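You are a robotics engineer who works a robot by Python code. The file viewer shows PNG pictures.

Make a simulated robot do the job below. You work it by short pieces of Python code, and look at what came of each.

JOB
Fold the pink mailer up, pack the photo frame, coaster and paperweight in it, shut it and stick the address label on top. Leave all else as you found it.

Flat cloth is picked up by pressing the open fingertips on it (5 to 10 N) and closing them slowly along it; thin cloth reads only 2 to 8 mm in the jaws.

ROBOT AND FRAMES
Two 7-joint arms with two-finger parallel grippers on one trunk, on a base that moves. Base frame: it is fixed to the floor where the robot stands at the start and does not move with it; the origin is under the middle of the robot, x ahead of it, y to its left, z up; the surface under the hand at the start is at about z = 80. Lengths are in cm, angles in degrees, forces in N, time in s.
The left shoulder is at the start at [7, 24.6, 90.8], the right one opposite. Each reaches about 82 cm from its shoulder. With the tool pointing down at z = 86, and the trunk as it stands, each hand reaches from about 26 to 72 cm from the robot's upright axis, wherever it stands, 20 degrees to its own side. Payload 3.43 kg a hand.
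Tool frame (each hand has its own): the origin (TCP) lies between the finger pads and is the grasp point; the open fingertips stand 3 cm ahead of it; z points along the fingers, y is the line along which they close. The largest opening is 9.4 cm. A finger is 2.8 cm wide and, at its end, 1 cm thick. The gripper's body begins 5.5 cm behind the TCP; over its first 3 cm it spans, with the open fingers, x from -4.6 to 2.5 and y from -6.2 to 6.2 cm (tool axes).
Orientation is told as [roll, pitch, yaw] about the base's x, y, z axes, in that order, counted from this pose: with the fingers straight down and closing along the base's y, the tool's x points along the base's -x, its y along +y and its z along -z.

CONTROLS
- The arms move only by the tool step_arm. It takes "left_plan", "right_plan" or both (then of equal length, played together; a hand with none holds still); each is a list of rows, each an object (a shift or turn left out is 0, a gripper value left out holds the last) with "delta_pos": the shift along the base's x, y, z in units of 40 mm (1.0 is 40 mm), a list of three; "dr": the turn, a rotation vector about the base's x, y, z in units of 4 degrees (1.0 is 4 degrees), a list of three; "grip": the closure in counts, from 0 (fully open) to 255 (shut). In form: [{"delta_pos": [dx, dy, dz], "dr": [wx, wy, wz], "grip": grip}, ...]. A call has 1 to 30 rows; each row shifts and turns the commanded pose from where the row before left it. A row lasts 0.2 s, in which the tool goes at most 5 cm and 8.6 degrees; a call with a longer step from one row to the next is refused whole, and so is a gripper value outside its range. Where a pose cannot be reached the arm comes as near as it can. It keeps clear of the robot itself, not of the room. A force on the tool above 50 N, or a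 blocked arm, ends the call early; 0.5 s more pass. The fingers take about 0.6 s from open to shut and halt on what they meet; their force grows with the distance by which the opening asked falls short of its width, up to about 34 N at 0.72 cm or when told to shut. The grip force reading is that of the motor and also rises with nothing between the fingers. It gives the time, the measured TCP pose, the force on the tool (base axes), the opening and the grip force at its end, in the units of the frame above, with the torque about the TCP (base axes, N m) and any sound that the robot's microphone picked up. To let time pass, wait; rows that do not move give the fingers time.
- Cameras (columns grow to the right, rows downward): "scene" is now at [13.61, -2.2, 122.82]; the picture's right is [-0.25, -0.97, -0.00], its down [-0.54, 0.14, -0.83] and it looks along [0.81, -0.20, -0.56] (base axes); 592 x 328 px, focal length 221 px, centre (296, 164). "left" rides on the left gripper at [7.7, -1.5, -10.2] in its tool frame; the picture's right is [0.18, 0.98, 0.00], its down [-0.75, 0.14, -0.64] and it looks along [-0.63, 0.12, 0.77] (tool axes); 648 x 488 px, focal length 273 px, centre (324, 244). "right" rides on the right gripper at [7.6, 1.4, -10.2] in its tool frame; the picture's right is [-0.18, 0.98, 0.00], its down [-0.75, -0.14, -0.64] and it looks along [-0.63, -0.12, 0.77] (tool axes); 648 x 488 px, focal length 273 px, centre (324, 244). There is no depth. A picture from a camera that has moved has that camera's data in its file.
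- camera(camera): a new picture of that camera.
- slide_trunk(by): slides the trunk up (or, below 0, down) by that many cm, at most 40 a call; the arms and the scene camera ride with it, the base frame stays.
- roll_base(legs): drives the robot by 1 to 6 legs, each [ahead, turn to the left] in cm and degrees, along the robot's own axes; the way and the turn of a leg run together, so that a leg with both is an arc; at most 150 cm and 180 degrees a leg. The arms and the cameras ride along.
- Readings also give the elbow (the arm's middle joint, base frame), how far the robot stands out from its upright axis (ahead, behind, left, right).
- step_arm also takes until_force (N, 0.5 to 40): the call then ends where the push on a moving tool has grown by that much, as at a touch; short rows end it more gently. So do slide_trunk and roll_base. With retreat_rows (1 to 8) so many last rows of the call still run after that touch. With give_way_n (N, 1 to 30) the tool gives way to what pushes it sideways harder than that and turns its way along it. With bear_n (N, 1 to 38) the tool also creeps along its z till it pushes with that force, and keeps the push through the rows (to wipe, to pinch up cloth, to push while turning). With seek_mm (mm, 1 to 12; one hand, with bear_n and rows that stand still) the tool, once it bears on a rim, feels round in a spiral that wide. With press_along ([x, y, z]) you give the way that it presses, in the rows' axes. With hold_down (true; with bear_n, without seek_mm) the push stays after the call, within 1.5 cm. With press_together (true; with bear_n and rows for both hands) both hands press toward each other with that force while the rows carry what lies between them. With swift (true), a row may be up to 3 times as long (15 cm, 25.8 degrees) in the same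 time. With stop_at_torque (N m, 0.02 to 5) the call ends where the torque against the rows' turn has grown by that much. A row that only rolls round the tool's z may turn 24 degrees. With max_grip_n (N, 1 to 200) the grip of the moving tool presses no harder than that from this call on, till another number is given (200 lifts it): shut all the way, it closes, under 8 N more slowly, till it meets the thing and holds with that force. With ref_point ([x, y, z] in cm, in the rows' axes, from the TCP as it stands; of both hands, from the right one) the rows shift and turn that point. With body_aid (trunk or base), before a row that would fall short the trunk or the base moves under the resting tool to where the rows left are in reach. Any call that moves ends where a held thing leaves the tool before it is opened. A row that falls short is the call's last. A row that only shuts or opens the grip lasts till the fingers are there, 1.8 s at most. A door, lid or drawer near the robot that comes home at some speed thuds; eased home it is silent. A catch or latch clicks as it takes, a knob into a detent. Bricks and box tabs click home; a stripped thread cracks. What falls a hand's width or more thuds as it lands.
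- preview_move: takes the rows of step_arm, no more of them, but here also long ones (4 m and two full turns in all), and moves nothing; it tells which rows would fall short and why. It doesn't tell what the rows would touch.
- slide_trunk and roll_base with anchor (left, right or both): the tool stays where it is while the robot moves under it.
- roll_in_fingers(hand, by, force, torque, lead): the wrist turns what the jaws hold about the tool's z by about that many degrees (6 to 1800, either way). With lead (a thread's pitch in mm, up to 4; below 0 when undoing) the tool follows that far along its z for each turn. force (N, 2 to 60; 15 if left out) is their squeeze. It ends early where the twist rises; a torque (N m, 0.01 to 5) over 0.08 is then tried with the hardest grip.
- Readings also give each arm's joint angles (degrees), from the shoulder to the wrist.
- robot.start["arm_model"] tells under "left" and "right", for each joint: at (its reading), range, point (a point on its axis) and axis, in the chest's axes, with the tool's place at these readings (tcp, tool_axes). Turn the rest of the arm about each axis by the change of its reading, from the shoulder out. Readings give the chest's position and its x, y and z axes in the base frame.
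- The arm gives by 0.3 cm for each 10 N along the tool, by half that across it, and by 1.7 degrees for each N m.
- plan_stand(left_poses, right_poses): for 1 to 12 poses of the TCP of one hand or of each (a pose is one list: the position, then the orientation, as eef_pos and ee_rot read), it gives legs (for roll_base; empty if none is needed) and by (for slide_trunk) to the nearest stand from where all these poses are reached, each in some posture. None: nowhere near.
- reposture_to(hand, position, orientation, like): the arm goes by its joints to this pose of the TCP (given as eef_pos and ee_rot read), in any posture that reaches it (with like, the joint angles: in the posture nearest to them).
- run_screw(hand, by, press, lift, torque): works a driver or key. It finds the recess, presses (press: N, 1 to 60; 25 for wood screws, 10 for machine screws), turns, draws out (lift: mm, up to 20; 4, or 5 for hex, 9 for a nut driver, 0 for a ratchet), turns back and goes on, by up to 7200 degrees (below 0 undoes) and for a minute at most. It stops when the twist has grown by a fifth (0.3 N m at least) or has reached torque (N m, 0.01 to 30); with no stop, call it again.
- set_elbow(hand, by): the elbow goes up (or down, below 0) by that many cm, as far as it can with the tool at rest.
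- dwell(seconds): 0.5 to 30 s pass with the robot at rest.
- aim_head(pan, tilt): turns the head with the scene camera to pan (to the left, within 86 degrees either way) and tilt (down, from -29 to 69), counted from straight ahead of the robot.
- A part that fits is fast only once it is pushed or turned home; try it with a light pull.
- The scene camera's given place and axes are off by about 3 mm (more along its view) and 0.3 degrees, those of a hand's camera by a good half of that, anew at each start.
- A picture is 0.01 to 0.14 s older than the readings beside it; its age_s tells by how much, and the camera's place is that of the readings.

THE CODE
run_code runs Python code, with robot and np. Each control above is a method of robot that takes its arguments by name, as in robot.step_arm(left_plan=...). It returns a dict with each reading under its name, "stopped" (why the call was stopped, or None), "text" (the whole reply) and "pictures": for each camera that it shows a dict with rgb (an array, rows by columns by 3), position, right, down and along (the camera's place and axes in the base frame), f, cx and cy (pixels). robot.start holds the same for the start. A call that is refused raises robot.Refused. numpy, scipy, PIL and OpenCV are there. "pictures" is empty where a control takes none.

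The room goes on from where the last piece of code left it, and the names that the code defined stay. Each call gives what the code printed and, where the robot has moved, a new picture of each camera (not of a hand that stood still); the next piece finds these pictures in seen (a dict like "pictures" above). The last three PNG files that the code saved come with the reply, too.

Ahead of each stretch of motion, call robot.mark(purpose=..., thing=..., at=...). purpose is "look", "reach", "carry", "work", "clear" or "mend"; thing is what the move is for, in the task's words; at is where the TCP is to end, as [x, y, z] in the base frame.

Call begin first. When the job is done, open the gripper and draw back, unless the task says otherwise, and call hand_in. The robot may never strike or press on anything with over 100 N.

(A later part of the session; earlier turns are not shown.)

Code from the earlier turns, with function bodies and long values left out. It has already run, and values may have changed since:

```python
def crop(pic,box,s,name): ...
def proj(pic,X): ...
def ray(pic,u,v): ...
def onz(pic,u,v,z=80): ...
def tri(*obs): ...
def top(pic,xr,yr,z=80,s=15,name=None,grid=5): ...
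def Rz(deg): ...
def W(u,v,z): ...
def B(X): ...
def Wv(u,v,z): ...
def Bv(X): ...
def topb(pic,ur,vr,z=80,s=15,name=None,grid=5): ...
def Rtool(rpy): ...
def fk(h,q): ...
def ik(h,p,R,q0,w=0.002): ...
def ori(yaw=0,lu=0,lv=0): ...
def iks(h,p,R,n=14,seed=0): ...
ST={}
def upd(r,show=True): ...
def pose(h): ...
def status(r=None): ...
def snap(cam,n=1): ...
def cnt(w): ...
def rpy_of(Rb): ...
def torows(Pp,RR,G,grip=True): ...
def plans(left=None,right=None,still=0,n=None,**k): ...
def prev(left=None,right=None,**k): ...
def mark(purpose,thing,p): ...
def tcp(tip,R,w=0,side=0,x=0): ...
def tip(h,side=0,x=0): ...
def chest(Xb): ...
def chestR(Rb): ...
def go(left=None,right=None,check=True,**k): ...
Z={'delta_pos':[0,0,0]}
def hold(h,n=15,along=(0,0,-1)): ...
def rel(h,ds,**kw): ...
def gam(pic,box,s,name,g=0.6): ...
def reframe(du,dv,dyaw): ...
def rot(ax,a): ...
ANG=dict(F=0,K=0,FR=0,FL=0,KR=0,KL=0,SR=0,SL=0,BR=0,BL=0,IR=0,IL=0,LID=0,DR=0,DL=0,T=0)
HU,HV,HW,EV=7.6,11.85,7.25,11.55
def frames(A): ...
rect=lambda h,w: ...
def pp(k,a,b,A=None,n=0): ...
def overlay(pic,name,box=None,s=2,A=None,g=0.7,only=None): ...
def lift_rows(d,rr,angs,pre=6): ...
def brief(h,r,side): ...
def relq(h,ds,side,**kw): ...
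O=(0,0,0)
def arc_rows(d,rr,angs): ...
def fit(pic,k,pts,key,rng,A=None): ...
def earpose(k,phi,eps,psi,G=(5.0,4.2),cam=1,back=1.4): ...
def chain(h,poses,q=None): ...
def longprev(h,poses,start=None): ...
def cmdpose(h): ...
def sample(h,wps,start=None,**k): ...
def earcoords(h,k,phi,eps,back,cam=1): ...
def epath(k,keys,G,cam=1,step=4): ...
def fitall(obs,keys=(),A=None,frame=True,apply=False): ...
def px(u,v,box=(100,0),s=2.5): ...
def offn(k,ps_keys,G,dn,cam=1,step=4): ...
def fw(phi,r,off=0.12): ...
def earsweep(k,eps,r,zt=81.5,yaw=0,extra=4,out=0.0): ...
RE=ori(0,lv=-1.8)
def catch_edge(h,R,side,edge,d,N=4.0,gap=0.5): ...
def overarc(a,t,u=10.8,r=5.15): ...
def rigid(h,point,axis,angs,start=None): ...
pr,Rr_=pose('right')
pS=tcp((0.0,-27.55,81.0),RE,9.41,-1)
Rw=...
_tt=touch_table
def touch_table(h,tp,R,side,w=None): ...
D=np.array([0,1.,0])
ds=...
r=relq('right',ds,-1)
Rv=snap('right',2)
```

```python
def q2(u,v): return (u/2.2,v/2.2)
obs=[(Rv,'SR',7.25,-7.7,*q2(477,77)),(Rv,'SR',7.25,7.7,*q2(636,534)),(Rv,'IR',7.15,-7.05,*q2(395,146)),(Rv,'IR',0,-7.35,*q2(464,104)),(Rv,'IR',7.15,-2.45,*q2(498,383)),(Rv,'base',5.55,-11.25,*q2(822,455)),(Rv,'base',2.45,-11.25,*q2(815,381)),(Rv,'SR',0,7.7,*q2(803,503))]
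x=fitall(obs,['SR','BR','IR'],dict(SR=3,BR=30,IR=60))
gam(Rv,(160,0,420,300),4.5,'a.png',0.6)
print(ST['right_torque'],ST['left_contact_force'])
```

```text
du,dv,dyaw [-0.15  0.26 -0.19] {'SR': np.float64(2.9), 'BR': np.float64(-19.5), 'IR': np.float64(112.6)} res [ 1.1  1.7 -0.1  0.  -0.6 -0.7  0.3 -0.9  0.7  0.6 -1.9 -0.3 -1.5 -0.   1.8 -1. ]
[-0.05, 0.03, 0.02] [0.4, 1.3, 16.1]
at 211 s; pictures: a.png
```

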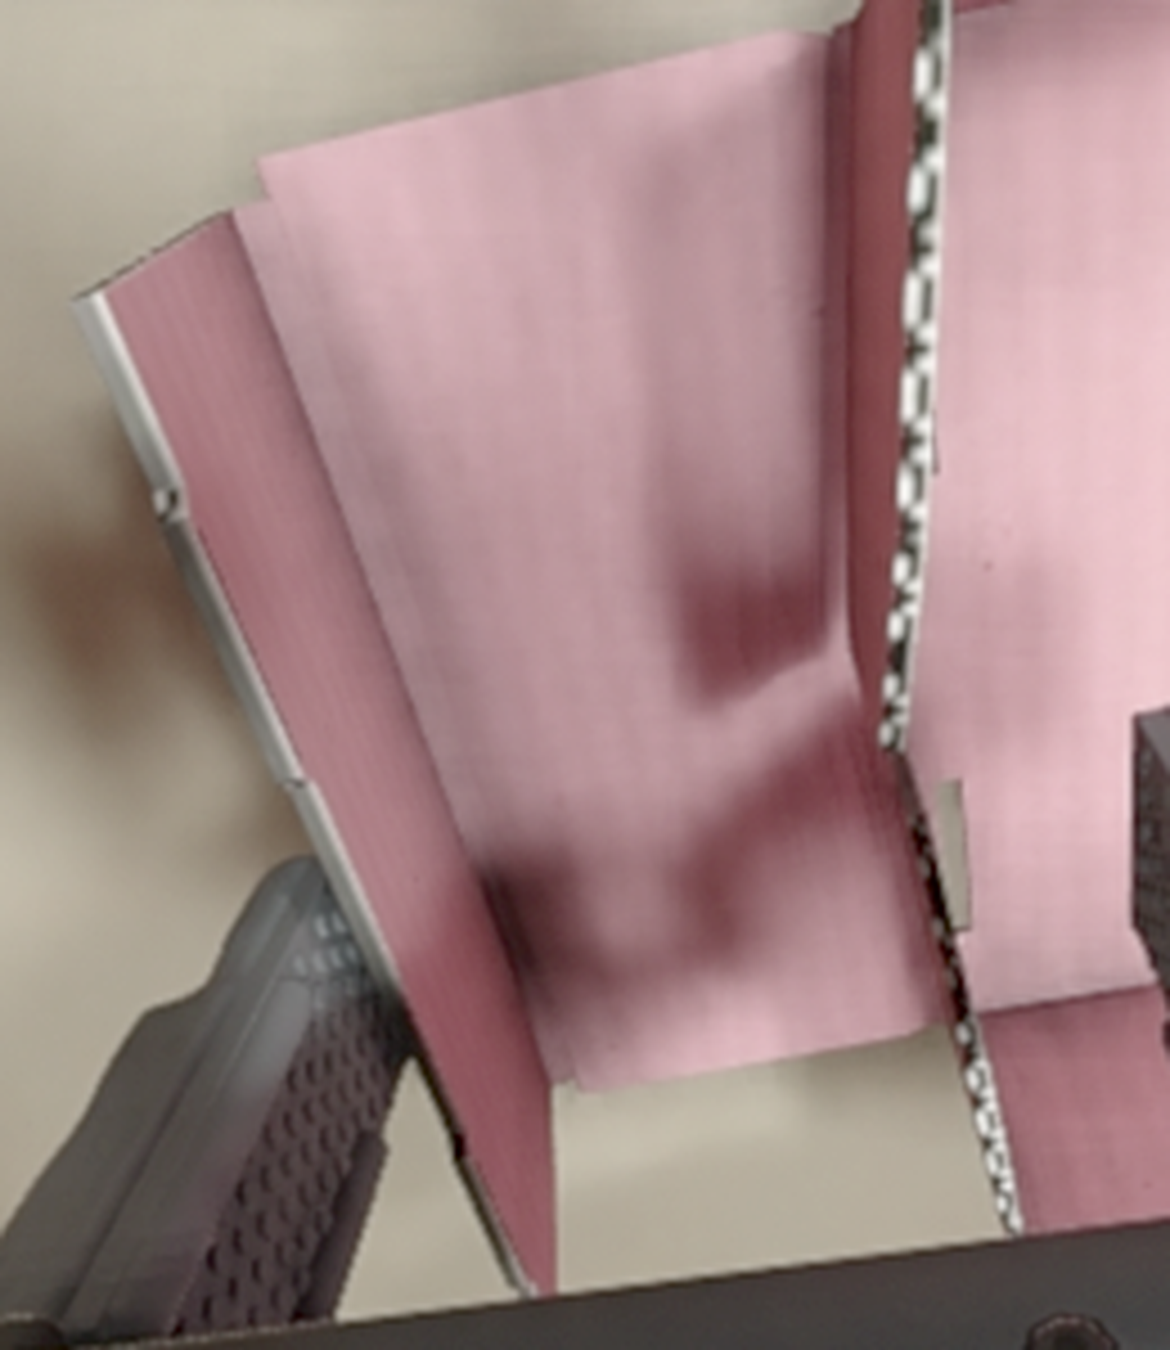

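```python
reframe(-0.12,0.15,-0.1)
t0=tip('right',-1);print(t0)
def sx(x,z,sv=-1,u=0.0): return np.array([u,sv*(HV+x),80.0+z])
W0=ST['right_gripper_width']
RS=ori(0,lv=-4)
ps=[(tcp(sx(7.5,5.6),RS,W0,-1),RS),(tcp(sx(7.45,4.7),RS,W0,-1),RS)]
RLr=np.hypot(7.4,4.7);a0=np.degrees(np.arctan2(4.7,7.4))
print('inner finger tip',tcp(sx(7.45,4.7),RS,W0,-1)+RS@np.array([0,W0/2,3]))
# the inner finger passes through the gap over the ears' tips; close to 5 cm only once it is high enough
for a in range(4,50,5):
    A_=np.radians(a0+a);ps.append((tcp(sx(RLr*np.cos(A_),RLr*np.sin(A_)),RS,W0,-1),RS))
mark('work','pink mailer side wall',ps[-1][0])
r=go(right=ps,v=0.9,w=4,still=3,until_force=8)
print(tip('right',-1))
Rv=snap('right',2)
overlay(Rv,'a.png',(0,0,648,320),2.2,A=dict(SR=49,BR=0,IR=98))
overlay(snap('scene',2),'b.png',(280,100,440,230),7,A=dict(SR=49,BR=0,IR=98))
```

```text
[ -0.09 -19.2   86.6 ]
inner finger tip [  0.   -10.04  85.35]
t 215.5 stopped: None
  left p [-0.29 11.6  85.64] z [ 0.56 -0.   -0.83] x [-0.83  0.01 -0.56] F [-1.4  1.3 15.1] w 0.2 g 34.0 q [142, 10, 31, 119, -94, -38, 115]
  right p [ 0.15 -8.77 91.98] z [-0.    0.07 -1.  ] x [-1. -0.  0.] F [0.2 0.  0.3] w 9.24 g 0.0 q [133, 22, 44, 96, -25, -75, 68]
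  > left_mean force: [-1.08, 1.67, 15.25]
  > right_mean force: [-0.32, -0.1, -0.15]
  > right joints allow a turn about the tool's z of: [150.0, -300.0]
[  0.15 -13.16  88.66]
at 216 s; pictures: scene, right, a.png, b.png
```

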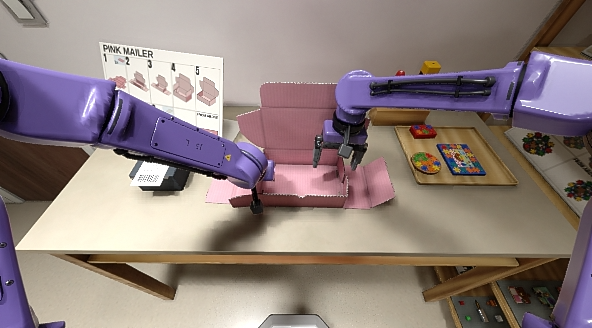

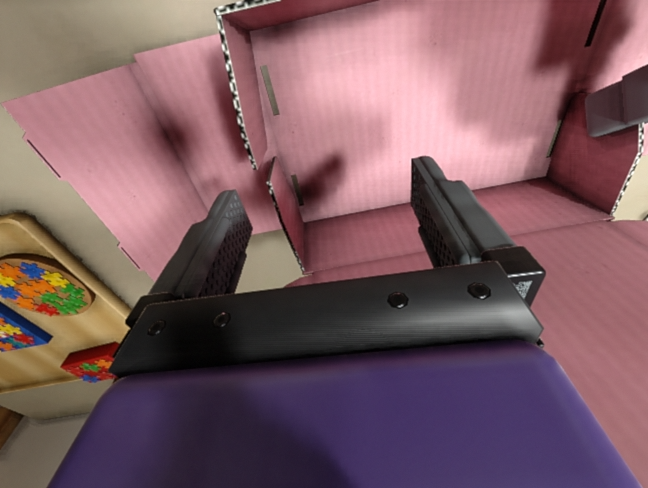

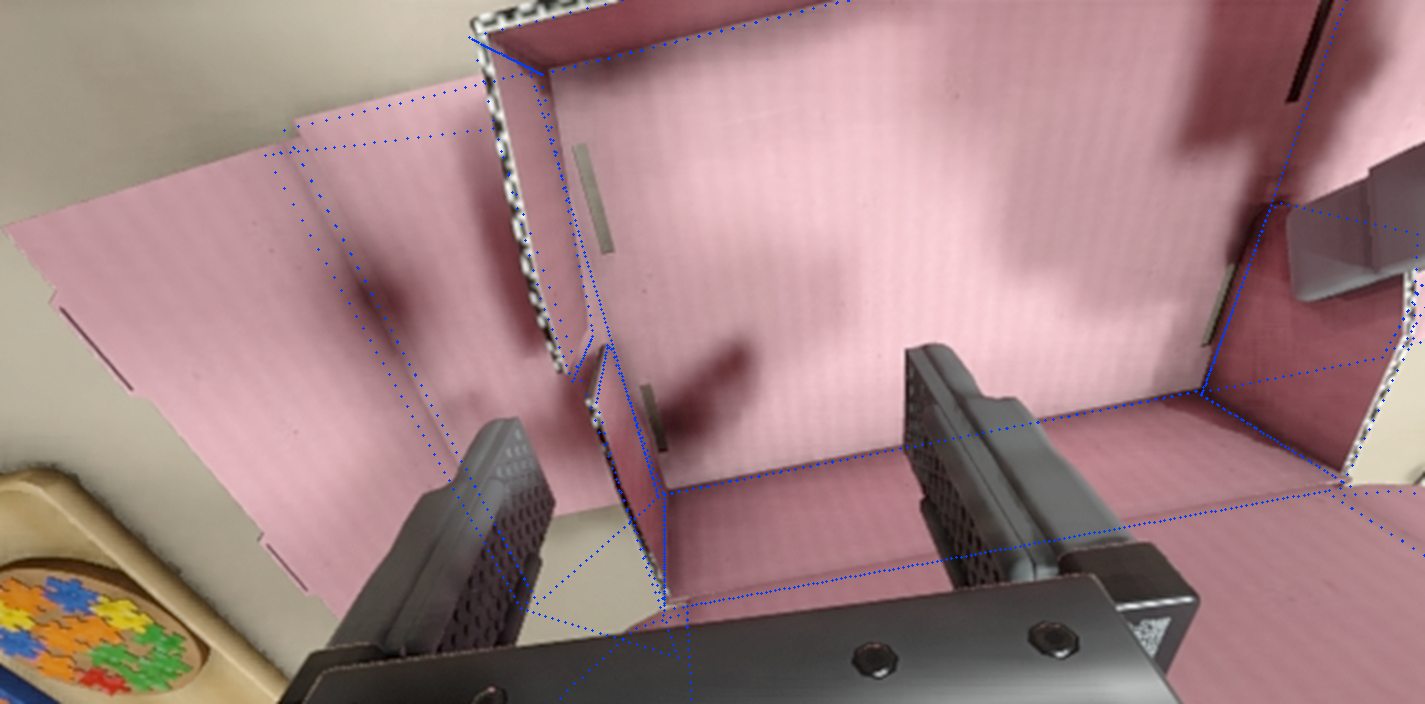

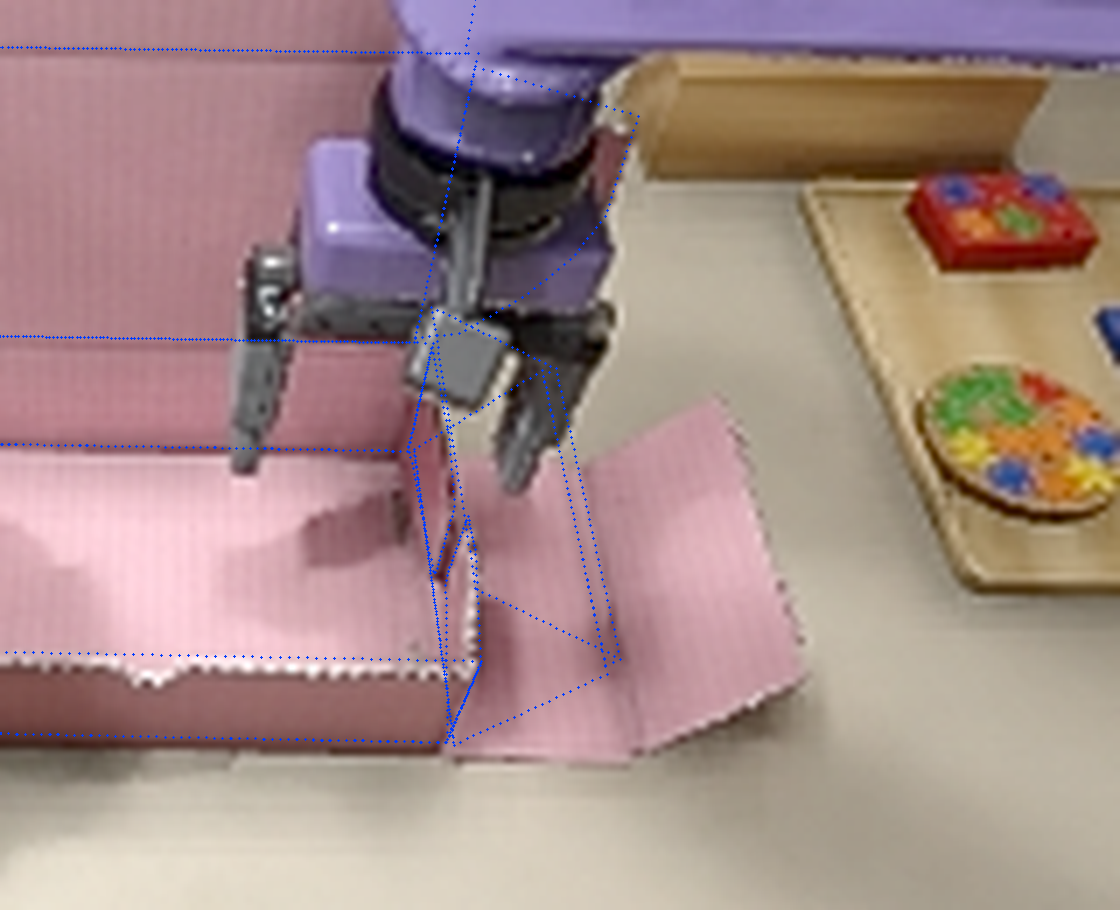

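```python
obs=[(Rv,'SR',7.25,-7.7,*q2(296,121)),(Rv,'IR',7.15,-7.05,*q2(6,228)),(Rv,'IR',7.15,-2.45,*q2(146,398)),(Rv,'IR',7.15,2.45,*q2(263,533)),(Rv,'base',5.55,-11.25,*q2(661,452)),(Rv,'base',2.45,-11.25,*q2(646,384)),(Rv,'base',-2.45,-11.25,*q2(608,253)),(Rv,'base',-5.55,-11.25,*q2(581,144)),(Rv,'base',-2.45,11.25,*q2(1293,101)),(Rv,'base',5.55,11.25,*q2(1207,346)),(Rv,'F',7.25,-11.55,*q2(477,22))]
x=fitall(obs,['IR','F'],dict(IR=45),apply=True)
ANG.update(IR=x[3],F=x[4])
def sidepose(j,s,i,rt,b=0,u=0.):
    """jaws on the inner wall, fingertips rt from its crease"""
    o,a,bb,n=frames({**ANG,'S'+j:s,'B'+j:b,'I'+j:i})['I'+j]
    z=-a;xx=np.array([-1.,0,0]);y=np.cross(z,xx)
    return o+(rt+3)*a+[u,0,0],np.stack([xx,y,z],1)
pa,Ra=sidepose('R',0,ANG['IR'],8.6);pg,Rg=sidepose('R',0,ANG['IR'],2.7)
p,R=pose('right')
mark('mend','pink mailer side wall',pg)
r=go(right=[(p+[0,-7,1.0],ori(0,lv=-18),6),(pa+[0,1.5,1.5],ori(0,lv=-38),3),(pa,Ra,2.2)],v=3,w=7,smooth=.3,still=2)
Rv=snap('right',2)
overlay(Rv,'a.png',(0,0,648,320),2.2)
```

```text
du,dv,dyaw [-0.11  0.19 -0.2 ] {'IR': np.float64(50.8), 'F': np.float64(83.7)} res [ 1.1  0.1 -3.3 -1.   1.6  1.7 -0.3  0.   1.  -0.4 -0.4  0.2  0.5 -0.  -0.4  1.4  1.3  1.3  1.3 -0.6 -0.4  0.1]
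t 217.7 stopped: None
  left p [-0.23 11.41 85.64] z [ 0.56 -0.   -0.83] x [-0.83  0.01 -0.56] F [-0.7  1.7 15.1] w 0.2 g 34.3 q [142, 10, 31, 119, -93, -38, 115]
  right p [  0.01 -27.03  89.11] z [ 0.01  0.63 -0.78] x [-1.   -0.   -0.01] F [ 0.3  0.6 -0.7] w 2.22 g 0.0 q [127, 67, 43, 97, -17, -75, 31]
  > left_mean force: [-0.97, 1.9, 15.32]
  > right_mean force: [-0.32, -0.52, -0.2]
  > right joints allow a turn about the tool's z of: [190.0, -210.0]
at 218 s; pictures: scene, right, a.png
```

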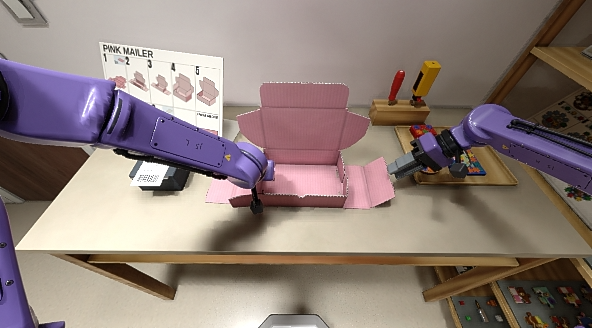

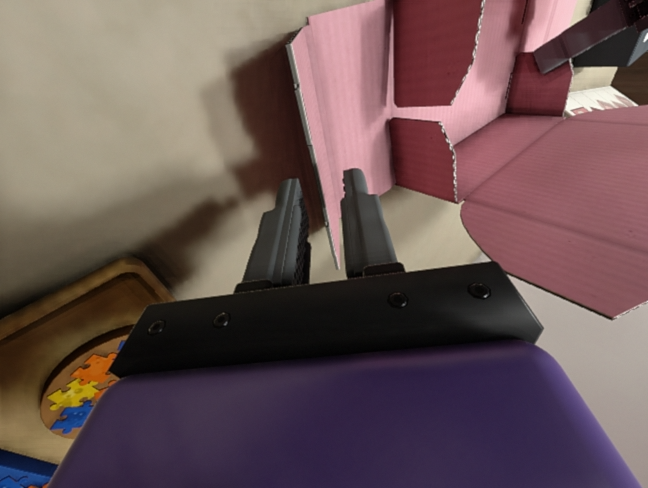

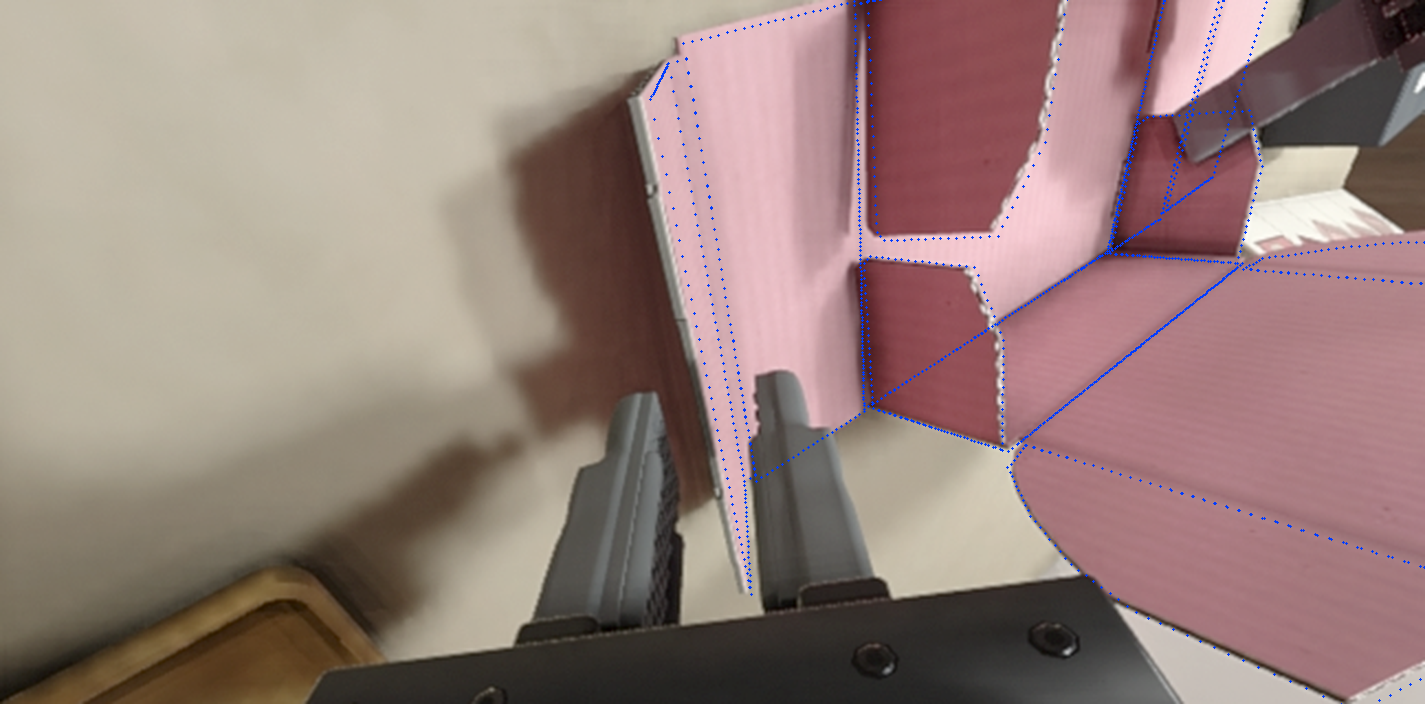

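```python
pg,Rg=sidepose('R',0,48.5,2.7)
r=go(right=[(pg,Rg,2.0)],v=1.6,until_force=6,show=False);print(r['stopped'])
r=go(right=[(pg,Rg,0)],n=1,max_grip_n=10,still=7)
ps=[sidepose('R',s,48.5-s*0.2,2.7) for s in (2,5,9,14,20,26,32,38,45)]
mark('work','pink mailer side wall',ps[-1][0])
r=go(right=ps[:4],v=0.6,w=3,still=4,until_force=12);print(r['right_torque'])
r=go(right=ps[4:],v=1.2,w=5,still=3,until_force=12);print(r['right_torque'])
Rv=snap('right',2)
overlay(Rv,'a.png',(0,0,648,320),2.2,A=dict(SR=45,IR=39.5))
overlay(snap('scene',2),'b.png',(280,100,440,230),7,A=dict(SR=45,IR=39.5))
```

```text
None
t 222.2 stopped: None
  left p [-0.23 11.41 85.64] z [ 0.56 -0.   -0.83] x [-0.83  0.01 -0.56] F [-1.5  1.4 15.1] w 0.2 g 33.9 q [142, 10, 31, 119, -93, -38, 115]
  right p [  0.   -23.54  84.23] z [-0.    0.67 -0.75] x [-1. -0.  0.] F [ 0.4 -0.2  0.1] w 0.73 g 6.7 q [118, 63, 45, 97, -17, -65, 24]
  > left_mean force: [-0.86, 1.74, 15.39]
  > right_mean force: [0.22, -0.35, 0.13]
  > right joints allow a turn about the tool's z of: [190.0, -210.0]
t 224.3 stopped: None
  left p [-0.17 11.4  85.71] z [ 0.55 -0.01 -0.83] x [-0.83  0.   -0.55] F [ 0.7  2.4 14.6] w 0.2 g 34.0 q [142, 10, 31, 119, -92, -37, 114]
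  right p [  0.1  -22.41  86.81] z [ 0.    0.5  -0.87] x [-1.    0.01 -0.  ] F [-0.4 -2.2 -2.1] w 0.74 g 7.8 q [128, 58, 40, 101, -26, -66, 38]
  > left_mean force: [1.28, 3.18, 16.67]
  > right_mean force: [-0.76, -1.58, -2.13]
  > right joints allow a turn about the tool's z of: [190.0, -230.0]
[-0.13, 0.08, 0.07]
t 227.7 stopped: None
  left p [-0.21 11.37 85.62] z [ 0.56 -0.   -0.83] x [-0.83  0.01 -0.56] F [ 0.1  1.8 17.3] w 0.2 g 33.9 q [141, 10, 31, 119, -95, -38, 116]
  right p [ -0.17 -17.97  91.36] z [-0.   0.1 -1. ] x [-1.  0.  0.] F [-1.8 -1.9 -0.9] w 0.74 g 7.4 q [137, 37, 39, 102, -30, -76, 62]
  > left_mean force: [0.86, 1.82, 17.2]
  > right_mean force: [-1.5, -1.49, -0.6]
  > right joints allow a turn about the tool's z of: [170.0, -260.0]
[-0.12, 0.13, -0.04]
at 228 s; pictures: scene, right, a.png, b.png
```

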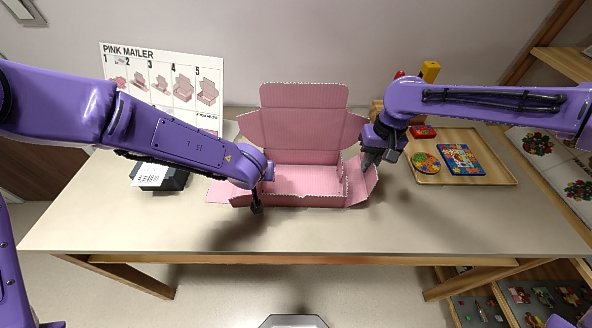

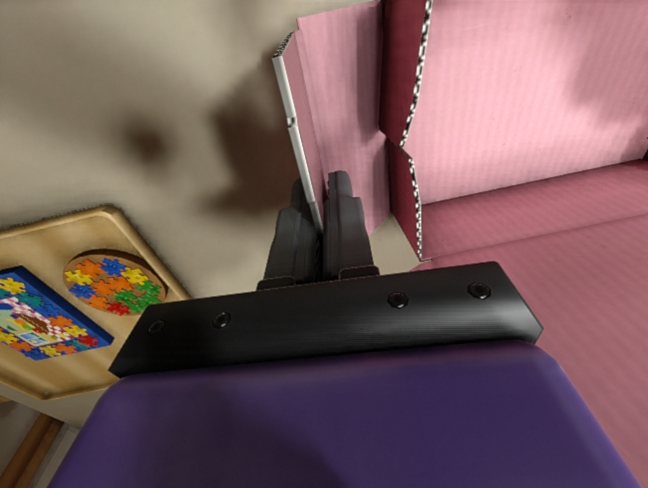

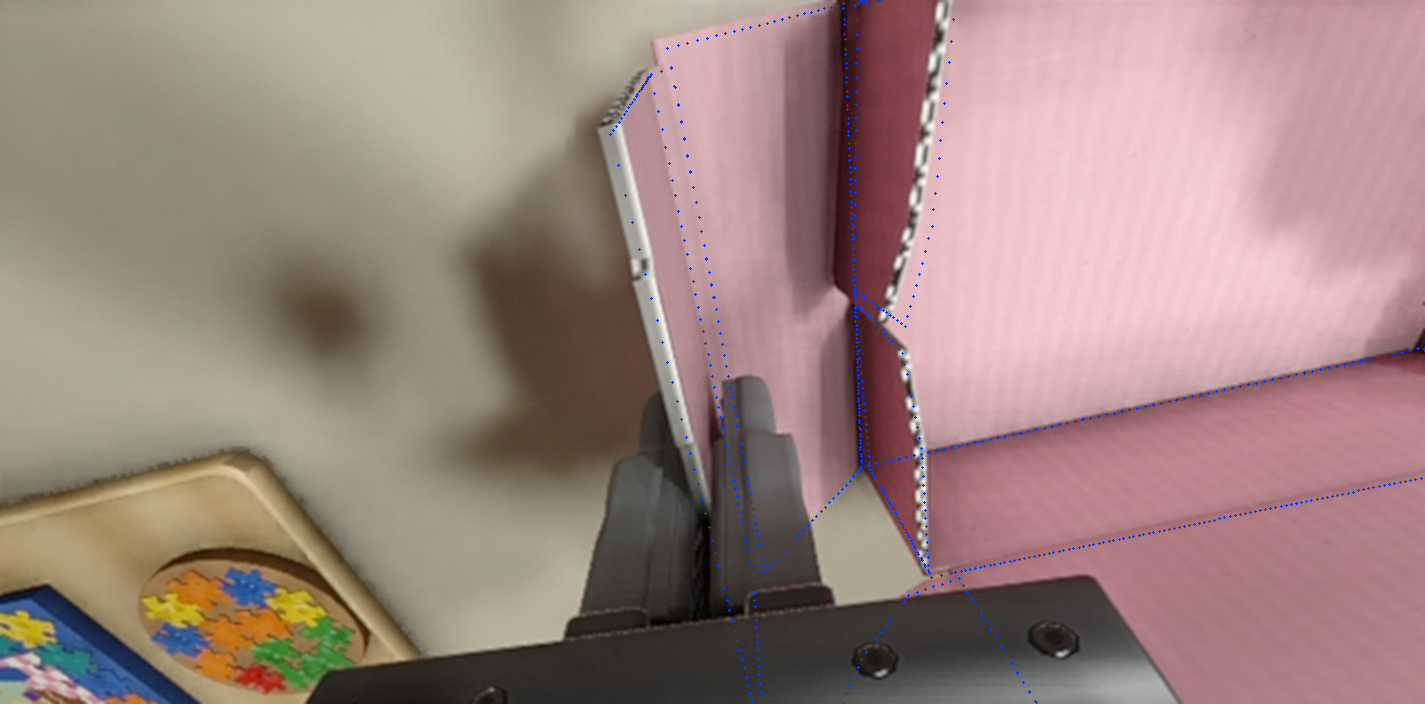

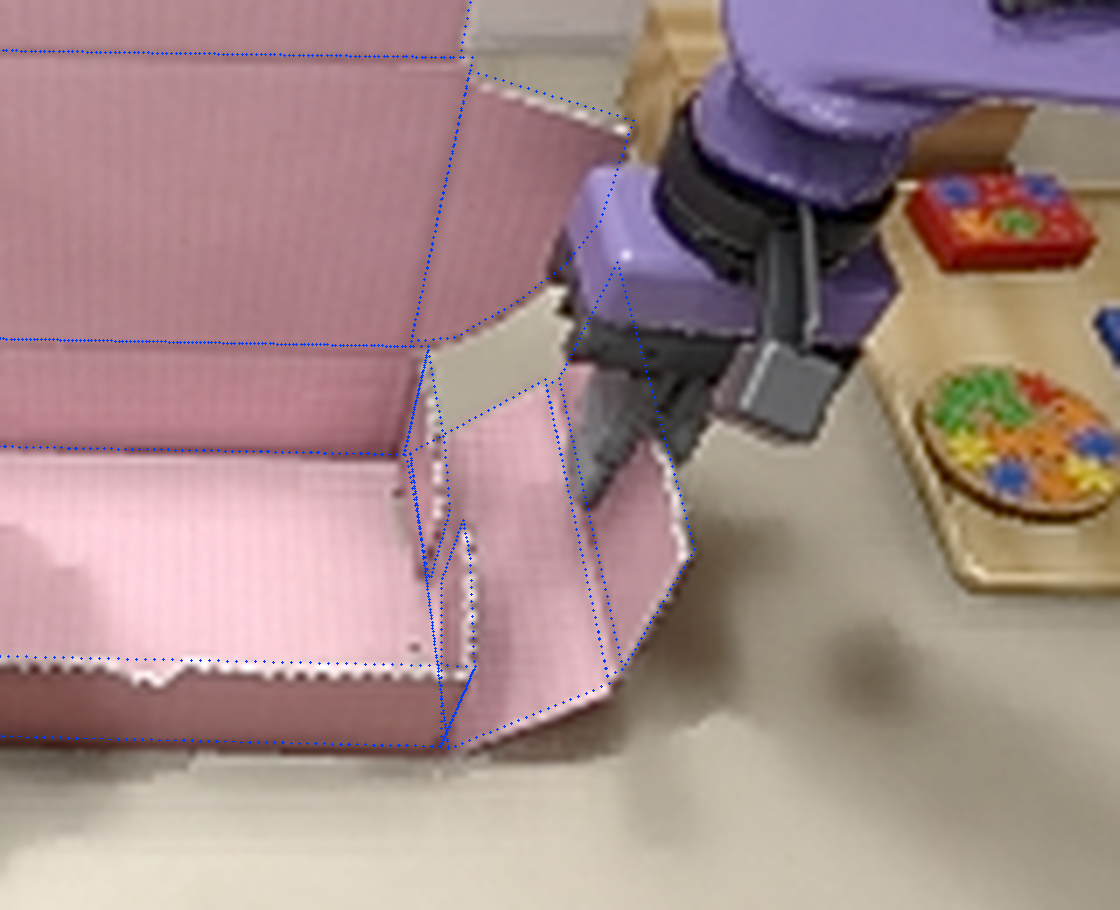

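```python
ps=[sidepose('R',s,48.5-s*0.2,2.65) for s in (52,59,66)]
mark('work','pink mailer side wall',ps[-1][0])
r=go(right=ps,v=1.3,w=5,still=3);print(r['right_torque'])
Rv=snap('right',2)
overlay(Rv,'a.png',(0,0,648,320),2.2,A=dict(SR=64,IR=32))
Sv=snap('scene',3)
crop(Sv,(300,100,420,220),9,'b.png')
```

```text
t 229.1 stopped: None
  left p [-0.33 11.33 85.67] z [ 0.56 -0.   -0.83] x [-0.83  0.01 -0.56] F [-1.5  0.1 14.8] w 0.2 g 34.2 q [141, 9, 31, 119, -94, -38, 116]
  right p [  0.02 -13.97  92.87] z [-0.   -0.19 -0.98] x [-1.  0.  0.] F [ 1.3 -2.4  0.1] w 0.73 g 6.8 q [138, 18, 38, 96, -25, -85, 73]
  > left_mean force: [-0.46, 1.46, 16.57]
  > right_mean force: [0.46, -1.9, -0.59]
  > right joints allow a turn about the tool's z of: [130.0, -300.0]
[-0.08, 0.12, -0.06]
at 229 s; pictures: scene, right, a.png, b.png
```

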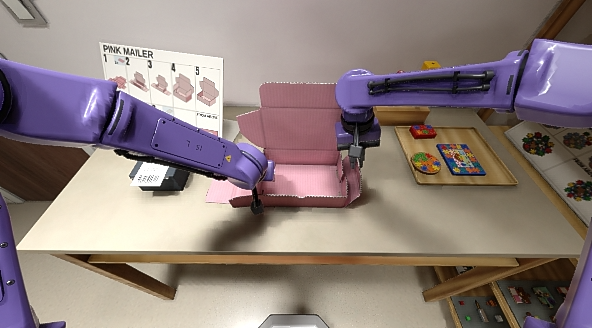

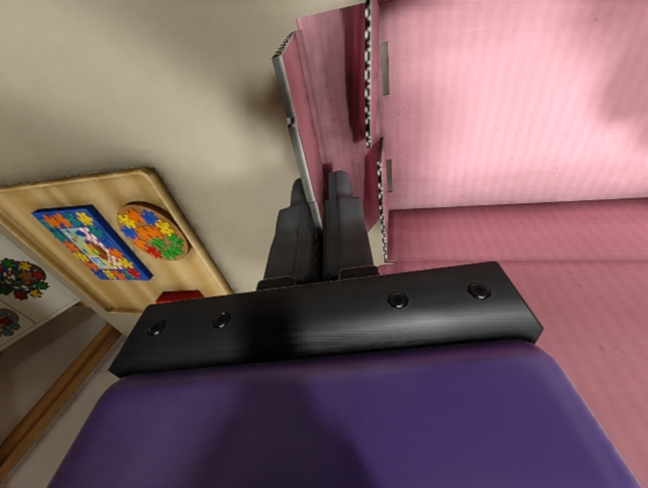

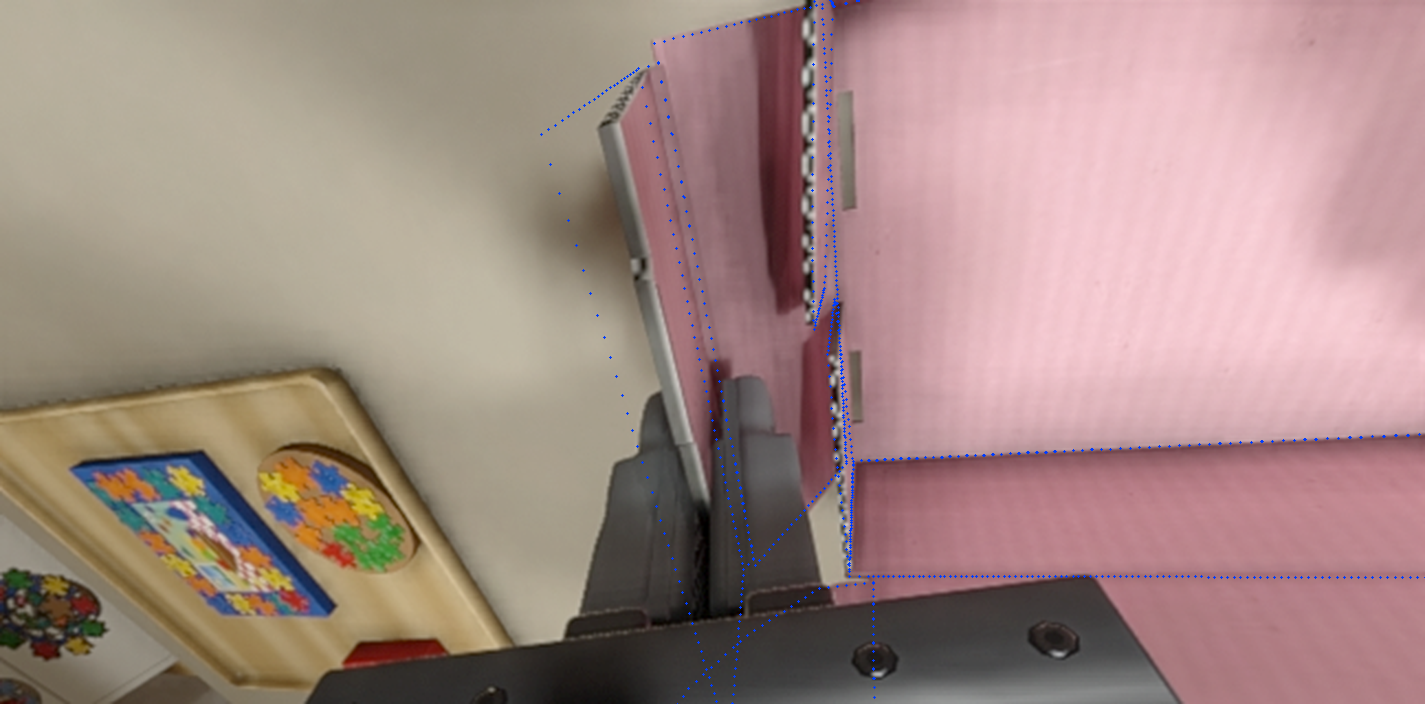

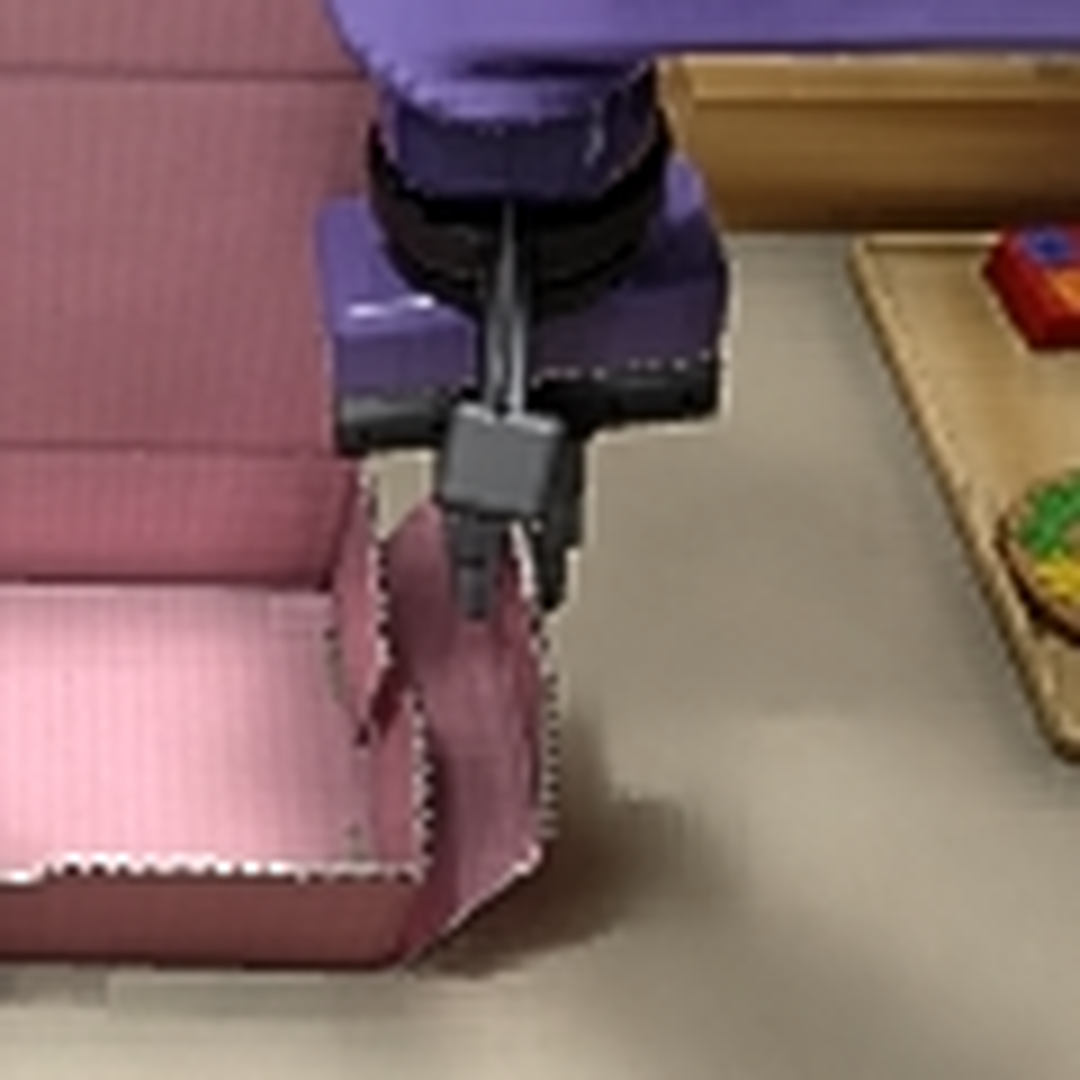

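```python
def sp(j,x,z,lean,w,u=0.):
    """outer fingertip's inner edge at x outside the side crease and height z; lean is outward"""
    sv=-1 if j=='R' else 1;R=ori(0,lv=sv*lean)
    return (tcp(sx(x,z,sv,u),R,w,sv),R,w)
print(tip('right',-1))
def onouter(a,r=6.4): A_=np.radians(a);return (r*np.cos(A_)+0.1*np.sin(A_),0.08+r*np.sin(A_)-0.1*np.cos(A_))
ps=[sp('R',3.2,9.8,-6,2.5),sp('R',3.9,8.9,8,5.5),sp('R',4.5,7.6,24,8.5),sp('R',4.5,6.2,36,9.41),sp('R',*onouter(56),44,9.41)]
ps+=[sp('R',*onouter(a),l,9.41) for a,l in((64,50),(72,55),(80,59),(88,62))]
mark('work','pink mailer side wall',ps[-1][0])
r=go(right=ps,v=1.5,w=6,still=3,max_grip_n=200);print(r['right_torque'],tip('right',-1))
Rv=snap('right',2)
overlay(Rv,'a.png',(0,0,648,320),2.2,A=dict(SR=88,IR=46))
Sv=snap('scene',3)
crop(Sv,(300,100,440,220),8,'b.png')
```

```text
[  0.02 -14.91  90.  ]
t 232.5 stopped: stopped in row 15 (right hand): the force on the tool passed its limit at 63 N (the readings are from after the stop); the commanded pose is now the measured one
  left p [-0.08 11.78 85.66] z [ 0.56  0.01 -0.83] x [-0.83 -0.   -0.56] F [-0.1  2.4  4.6] w 0.2 g 34.9 q [142, 9, 31, 119, -94, -38, 116]
  right p [  0.48 -13.78  93.59] z [ 0.01  0.85 -0.53] x [-1.    0.   -0.01] F [-0.4 -4.3  7.8] w 9.35 g 0.1 q [115, 60, 58, 101, -6, -60, 26]
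  > left_mean force: [6.2, 7.33, 14.75]
  > right_mean force: [-6.87, -18.22, 33.72]
  > right joints allow a turn about the tool's z of: [190.0, -220.0]
  > stops so far: 1, the hardest at 63 N
  > stopped in row 15 (right hand): the force on the tool passed its limit at 63 N (the readings are from after the stop); the commanded pose is now the measured one
[-0.3, 0.19, 0.03] [  0.55 -13.75  88.04]
at 232 s; hardest force stop 63 N; pictures: scene, right, left, a.png, b.png
```

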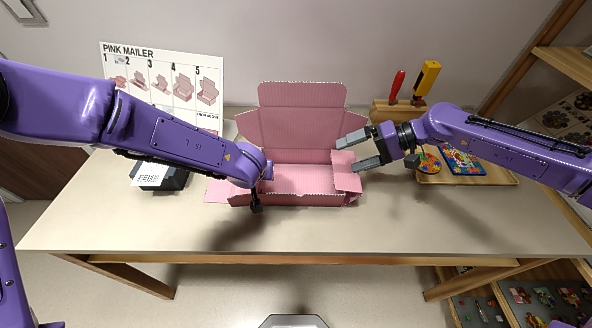

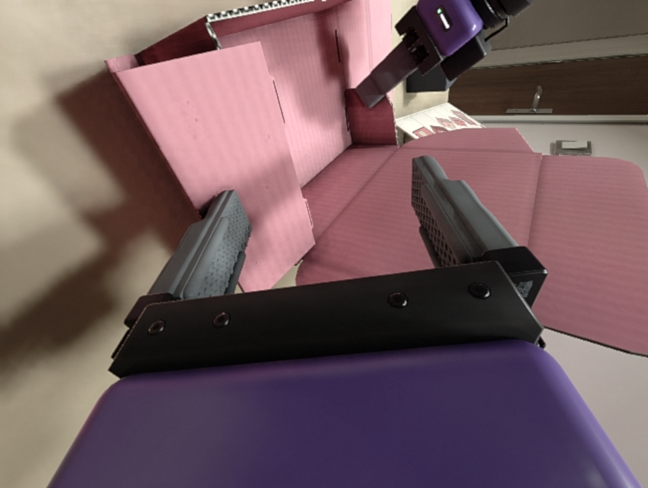

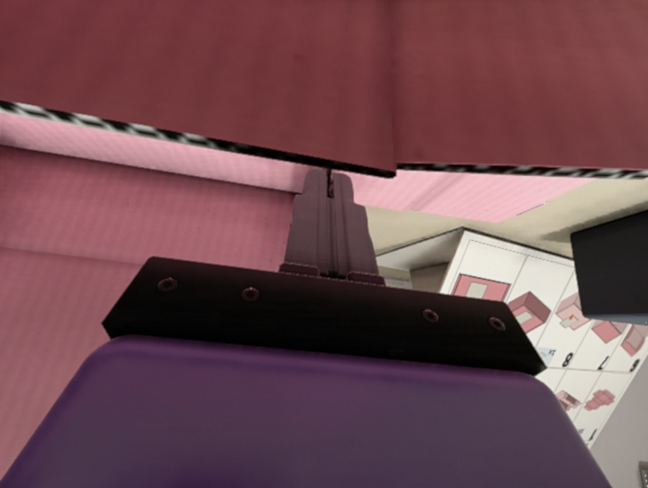

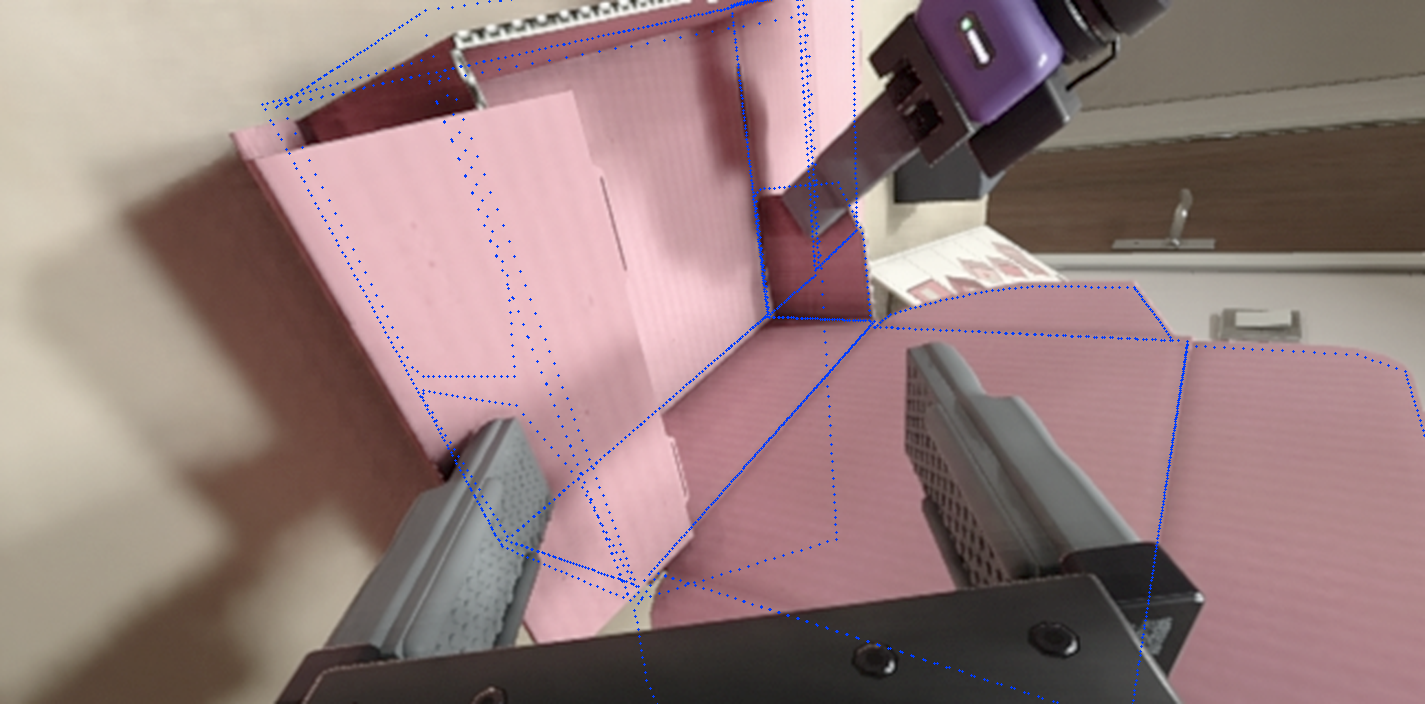

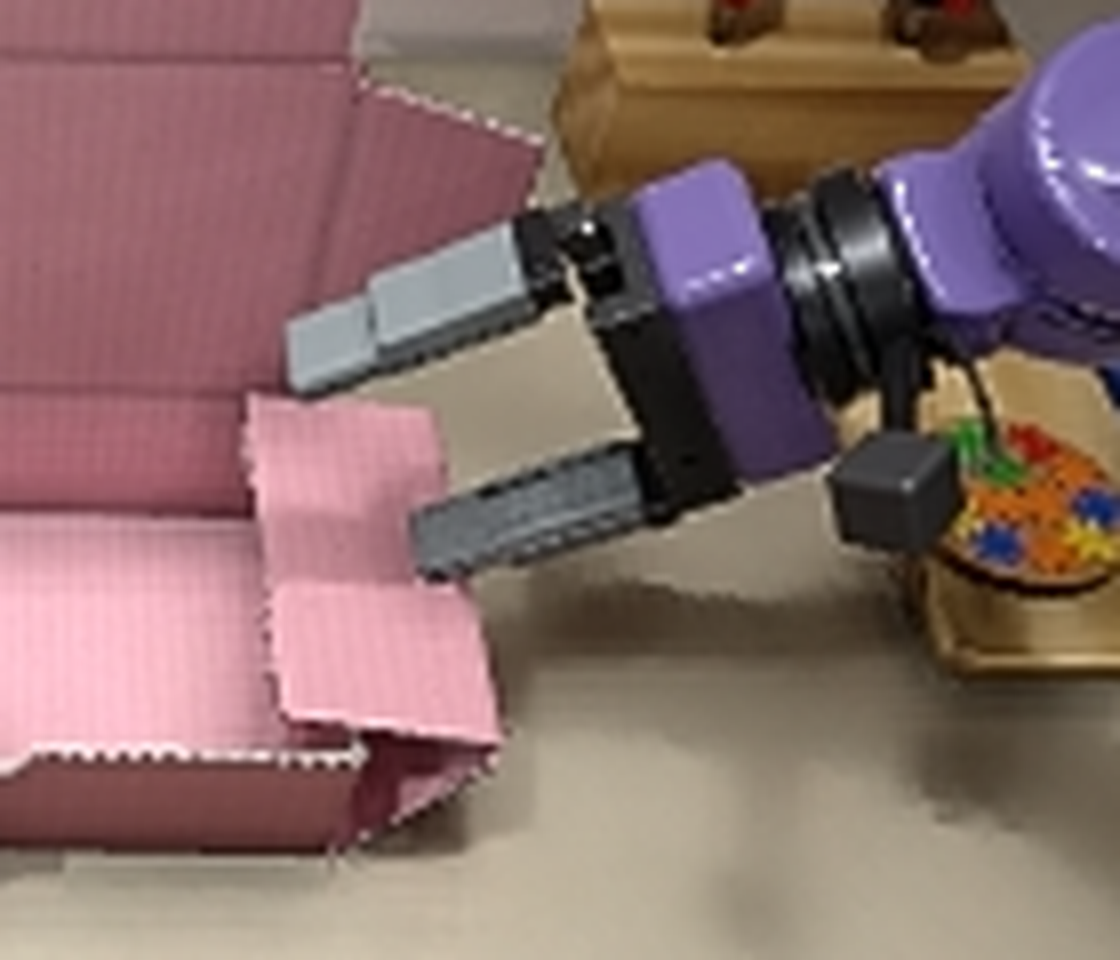

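```python
print(tip('right',-1))
ps=[sp('R',3.2,9.2,56,9.41),sp('R',7.0,9.6,54,9.41),sp('R',9.8,8.4,52,9.41)]
mark('mend','pink mailer side wall',ps[-1][0])
r=go(right=ps,v=1.6,w=5,still=2)
r=upd(robot.step_arm(left_plan=[Z]*6,bear_n=16,hold_down=True,press_along=[0,0,-1]))
Rv=snap('right',2)
overlay(Rv,'a.png',(0,0,648,320),2.2,A=dict(SR=36,IR=60))
Sv=snap('scene',3)
overlay(Sv,'b.png',(200,70,440,230),5.5,A=dict(SR=36,IR=60))
```

```text
[  0.55 -13.75  88.04]
t 234.9 stopped: None
  left p [-0.06 11.64 85.62] z [ 0.56  0.01 -0.83] x [-0.83 -0.   -0.56] F [-0.3  1.9  7.3] w 0.2 g 33.7 q [142, 9, 31, 119, -94, -38, 116]
  right p [ -0.13 -21.14  93.75] z [ 0.01  0.8  -0.6 ] x [-1.    0.   -0.01] F [ 0.3  0.2 -0.1] w 9.41 g 0.0 q [120, 67, 53, 99, -7, -72, 30]
  > left_mean force: [-0.34, 1.78, 6.4]
  > right_mean force: [0.1, -0.17, -0.06]
  > right joints allow a turn about the tool's z of: [180.0, -210.0]
  > stops so far: 1, the hardest at 63 N
t 236.3 stopped: None
  left p [-0.06 11.64 85.62] z [ 0.56  0.01 -0.83] x [-0.83 -0.   -0.56] F [ 1.6  2.2 14.5] w 0.2 g 34.2 q [142, 9, 31, 119, -94, -38, 116]
  right p [ -0.17 -21.16  93.73] z [ 0.   0.8 -0.6] x [-1.    0.   -0.01] F [ 0.5 -0.5  1.5] w 9.41 g 0.0 q [120, 67, 53, 99, -7, -72, 30]
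  > left_mean force: [2.0, 1.03, 14.38]
  > right_mean force: [-0.07, 0.1, 0.13]
  > left joints allow a turn about the tool's z of: [290.0, -50.0]
  > stops so far: 1, the hardest at 63 N
at 236 s; pictures: scene, right, a.png, b.png
```

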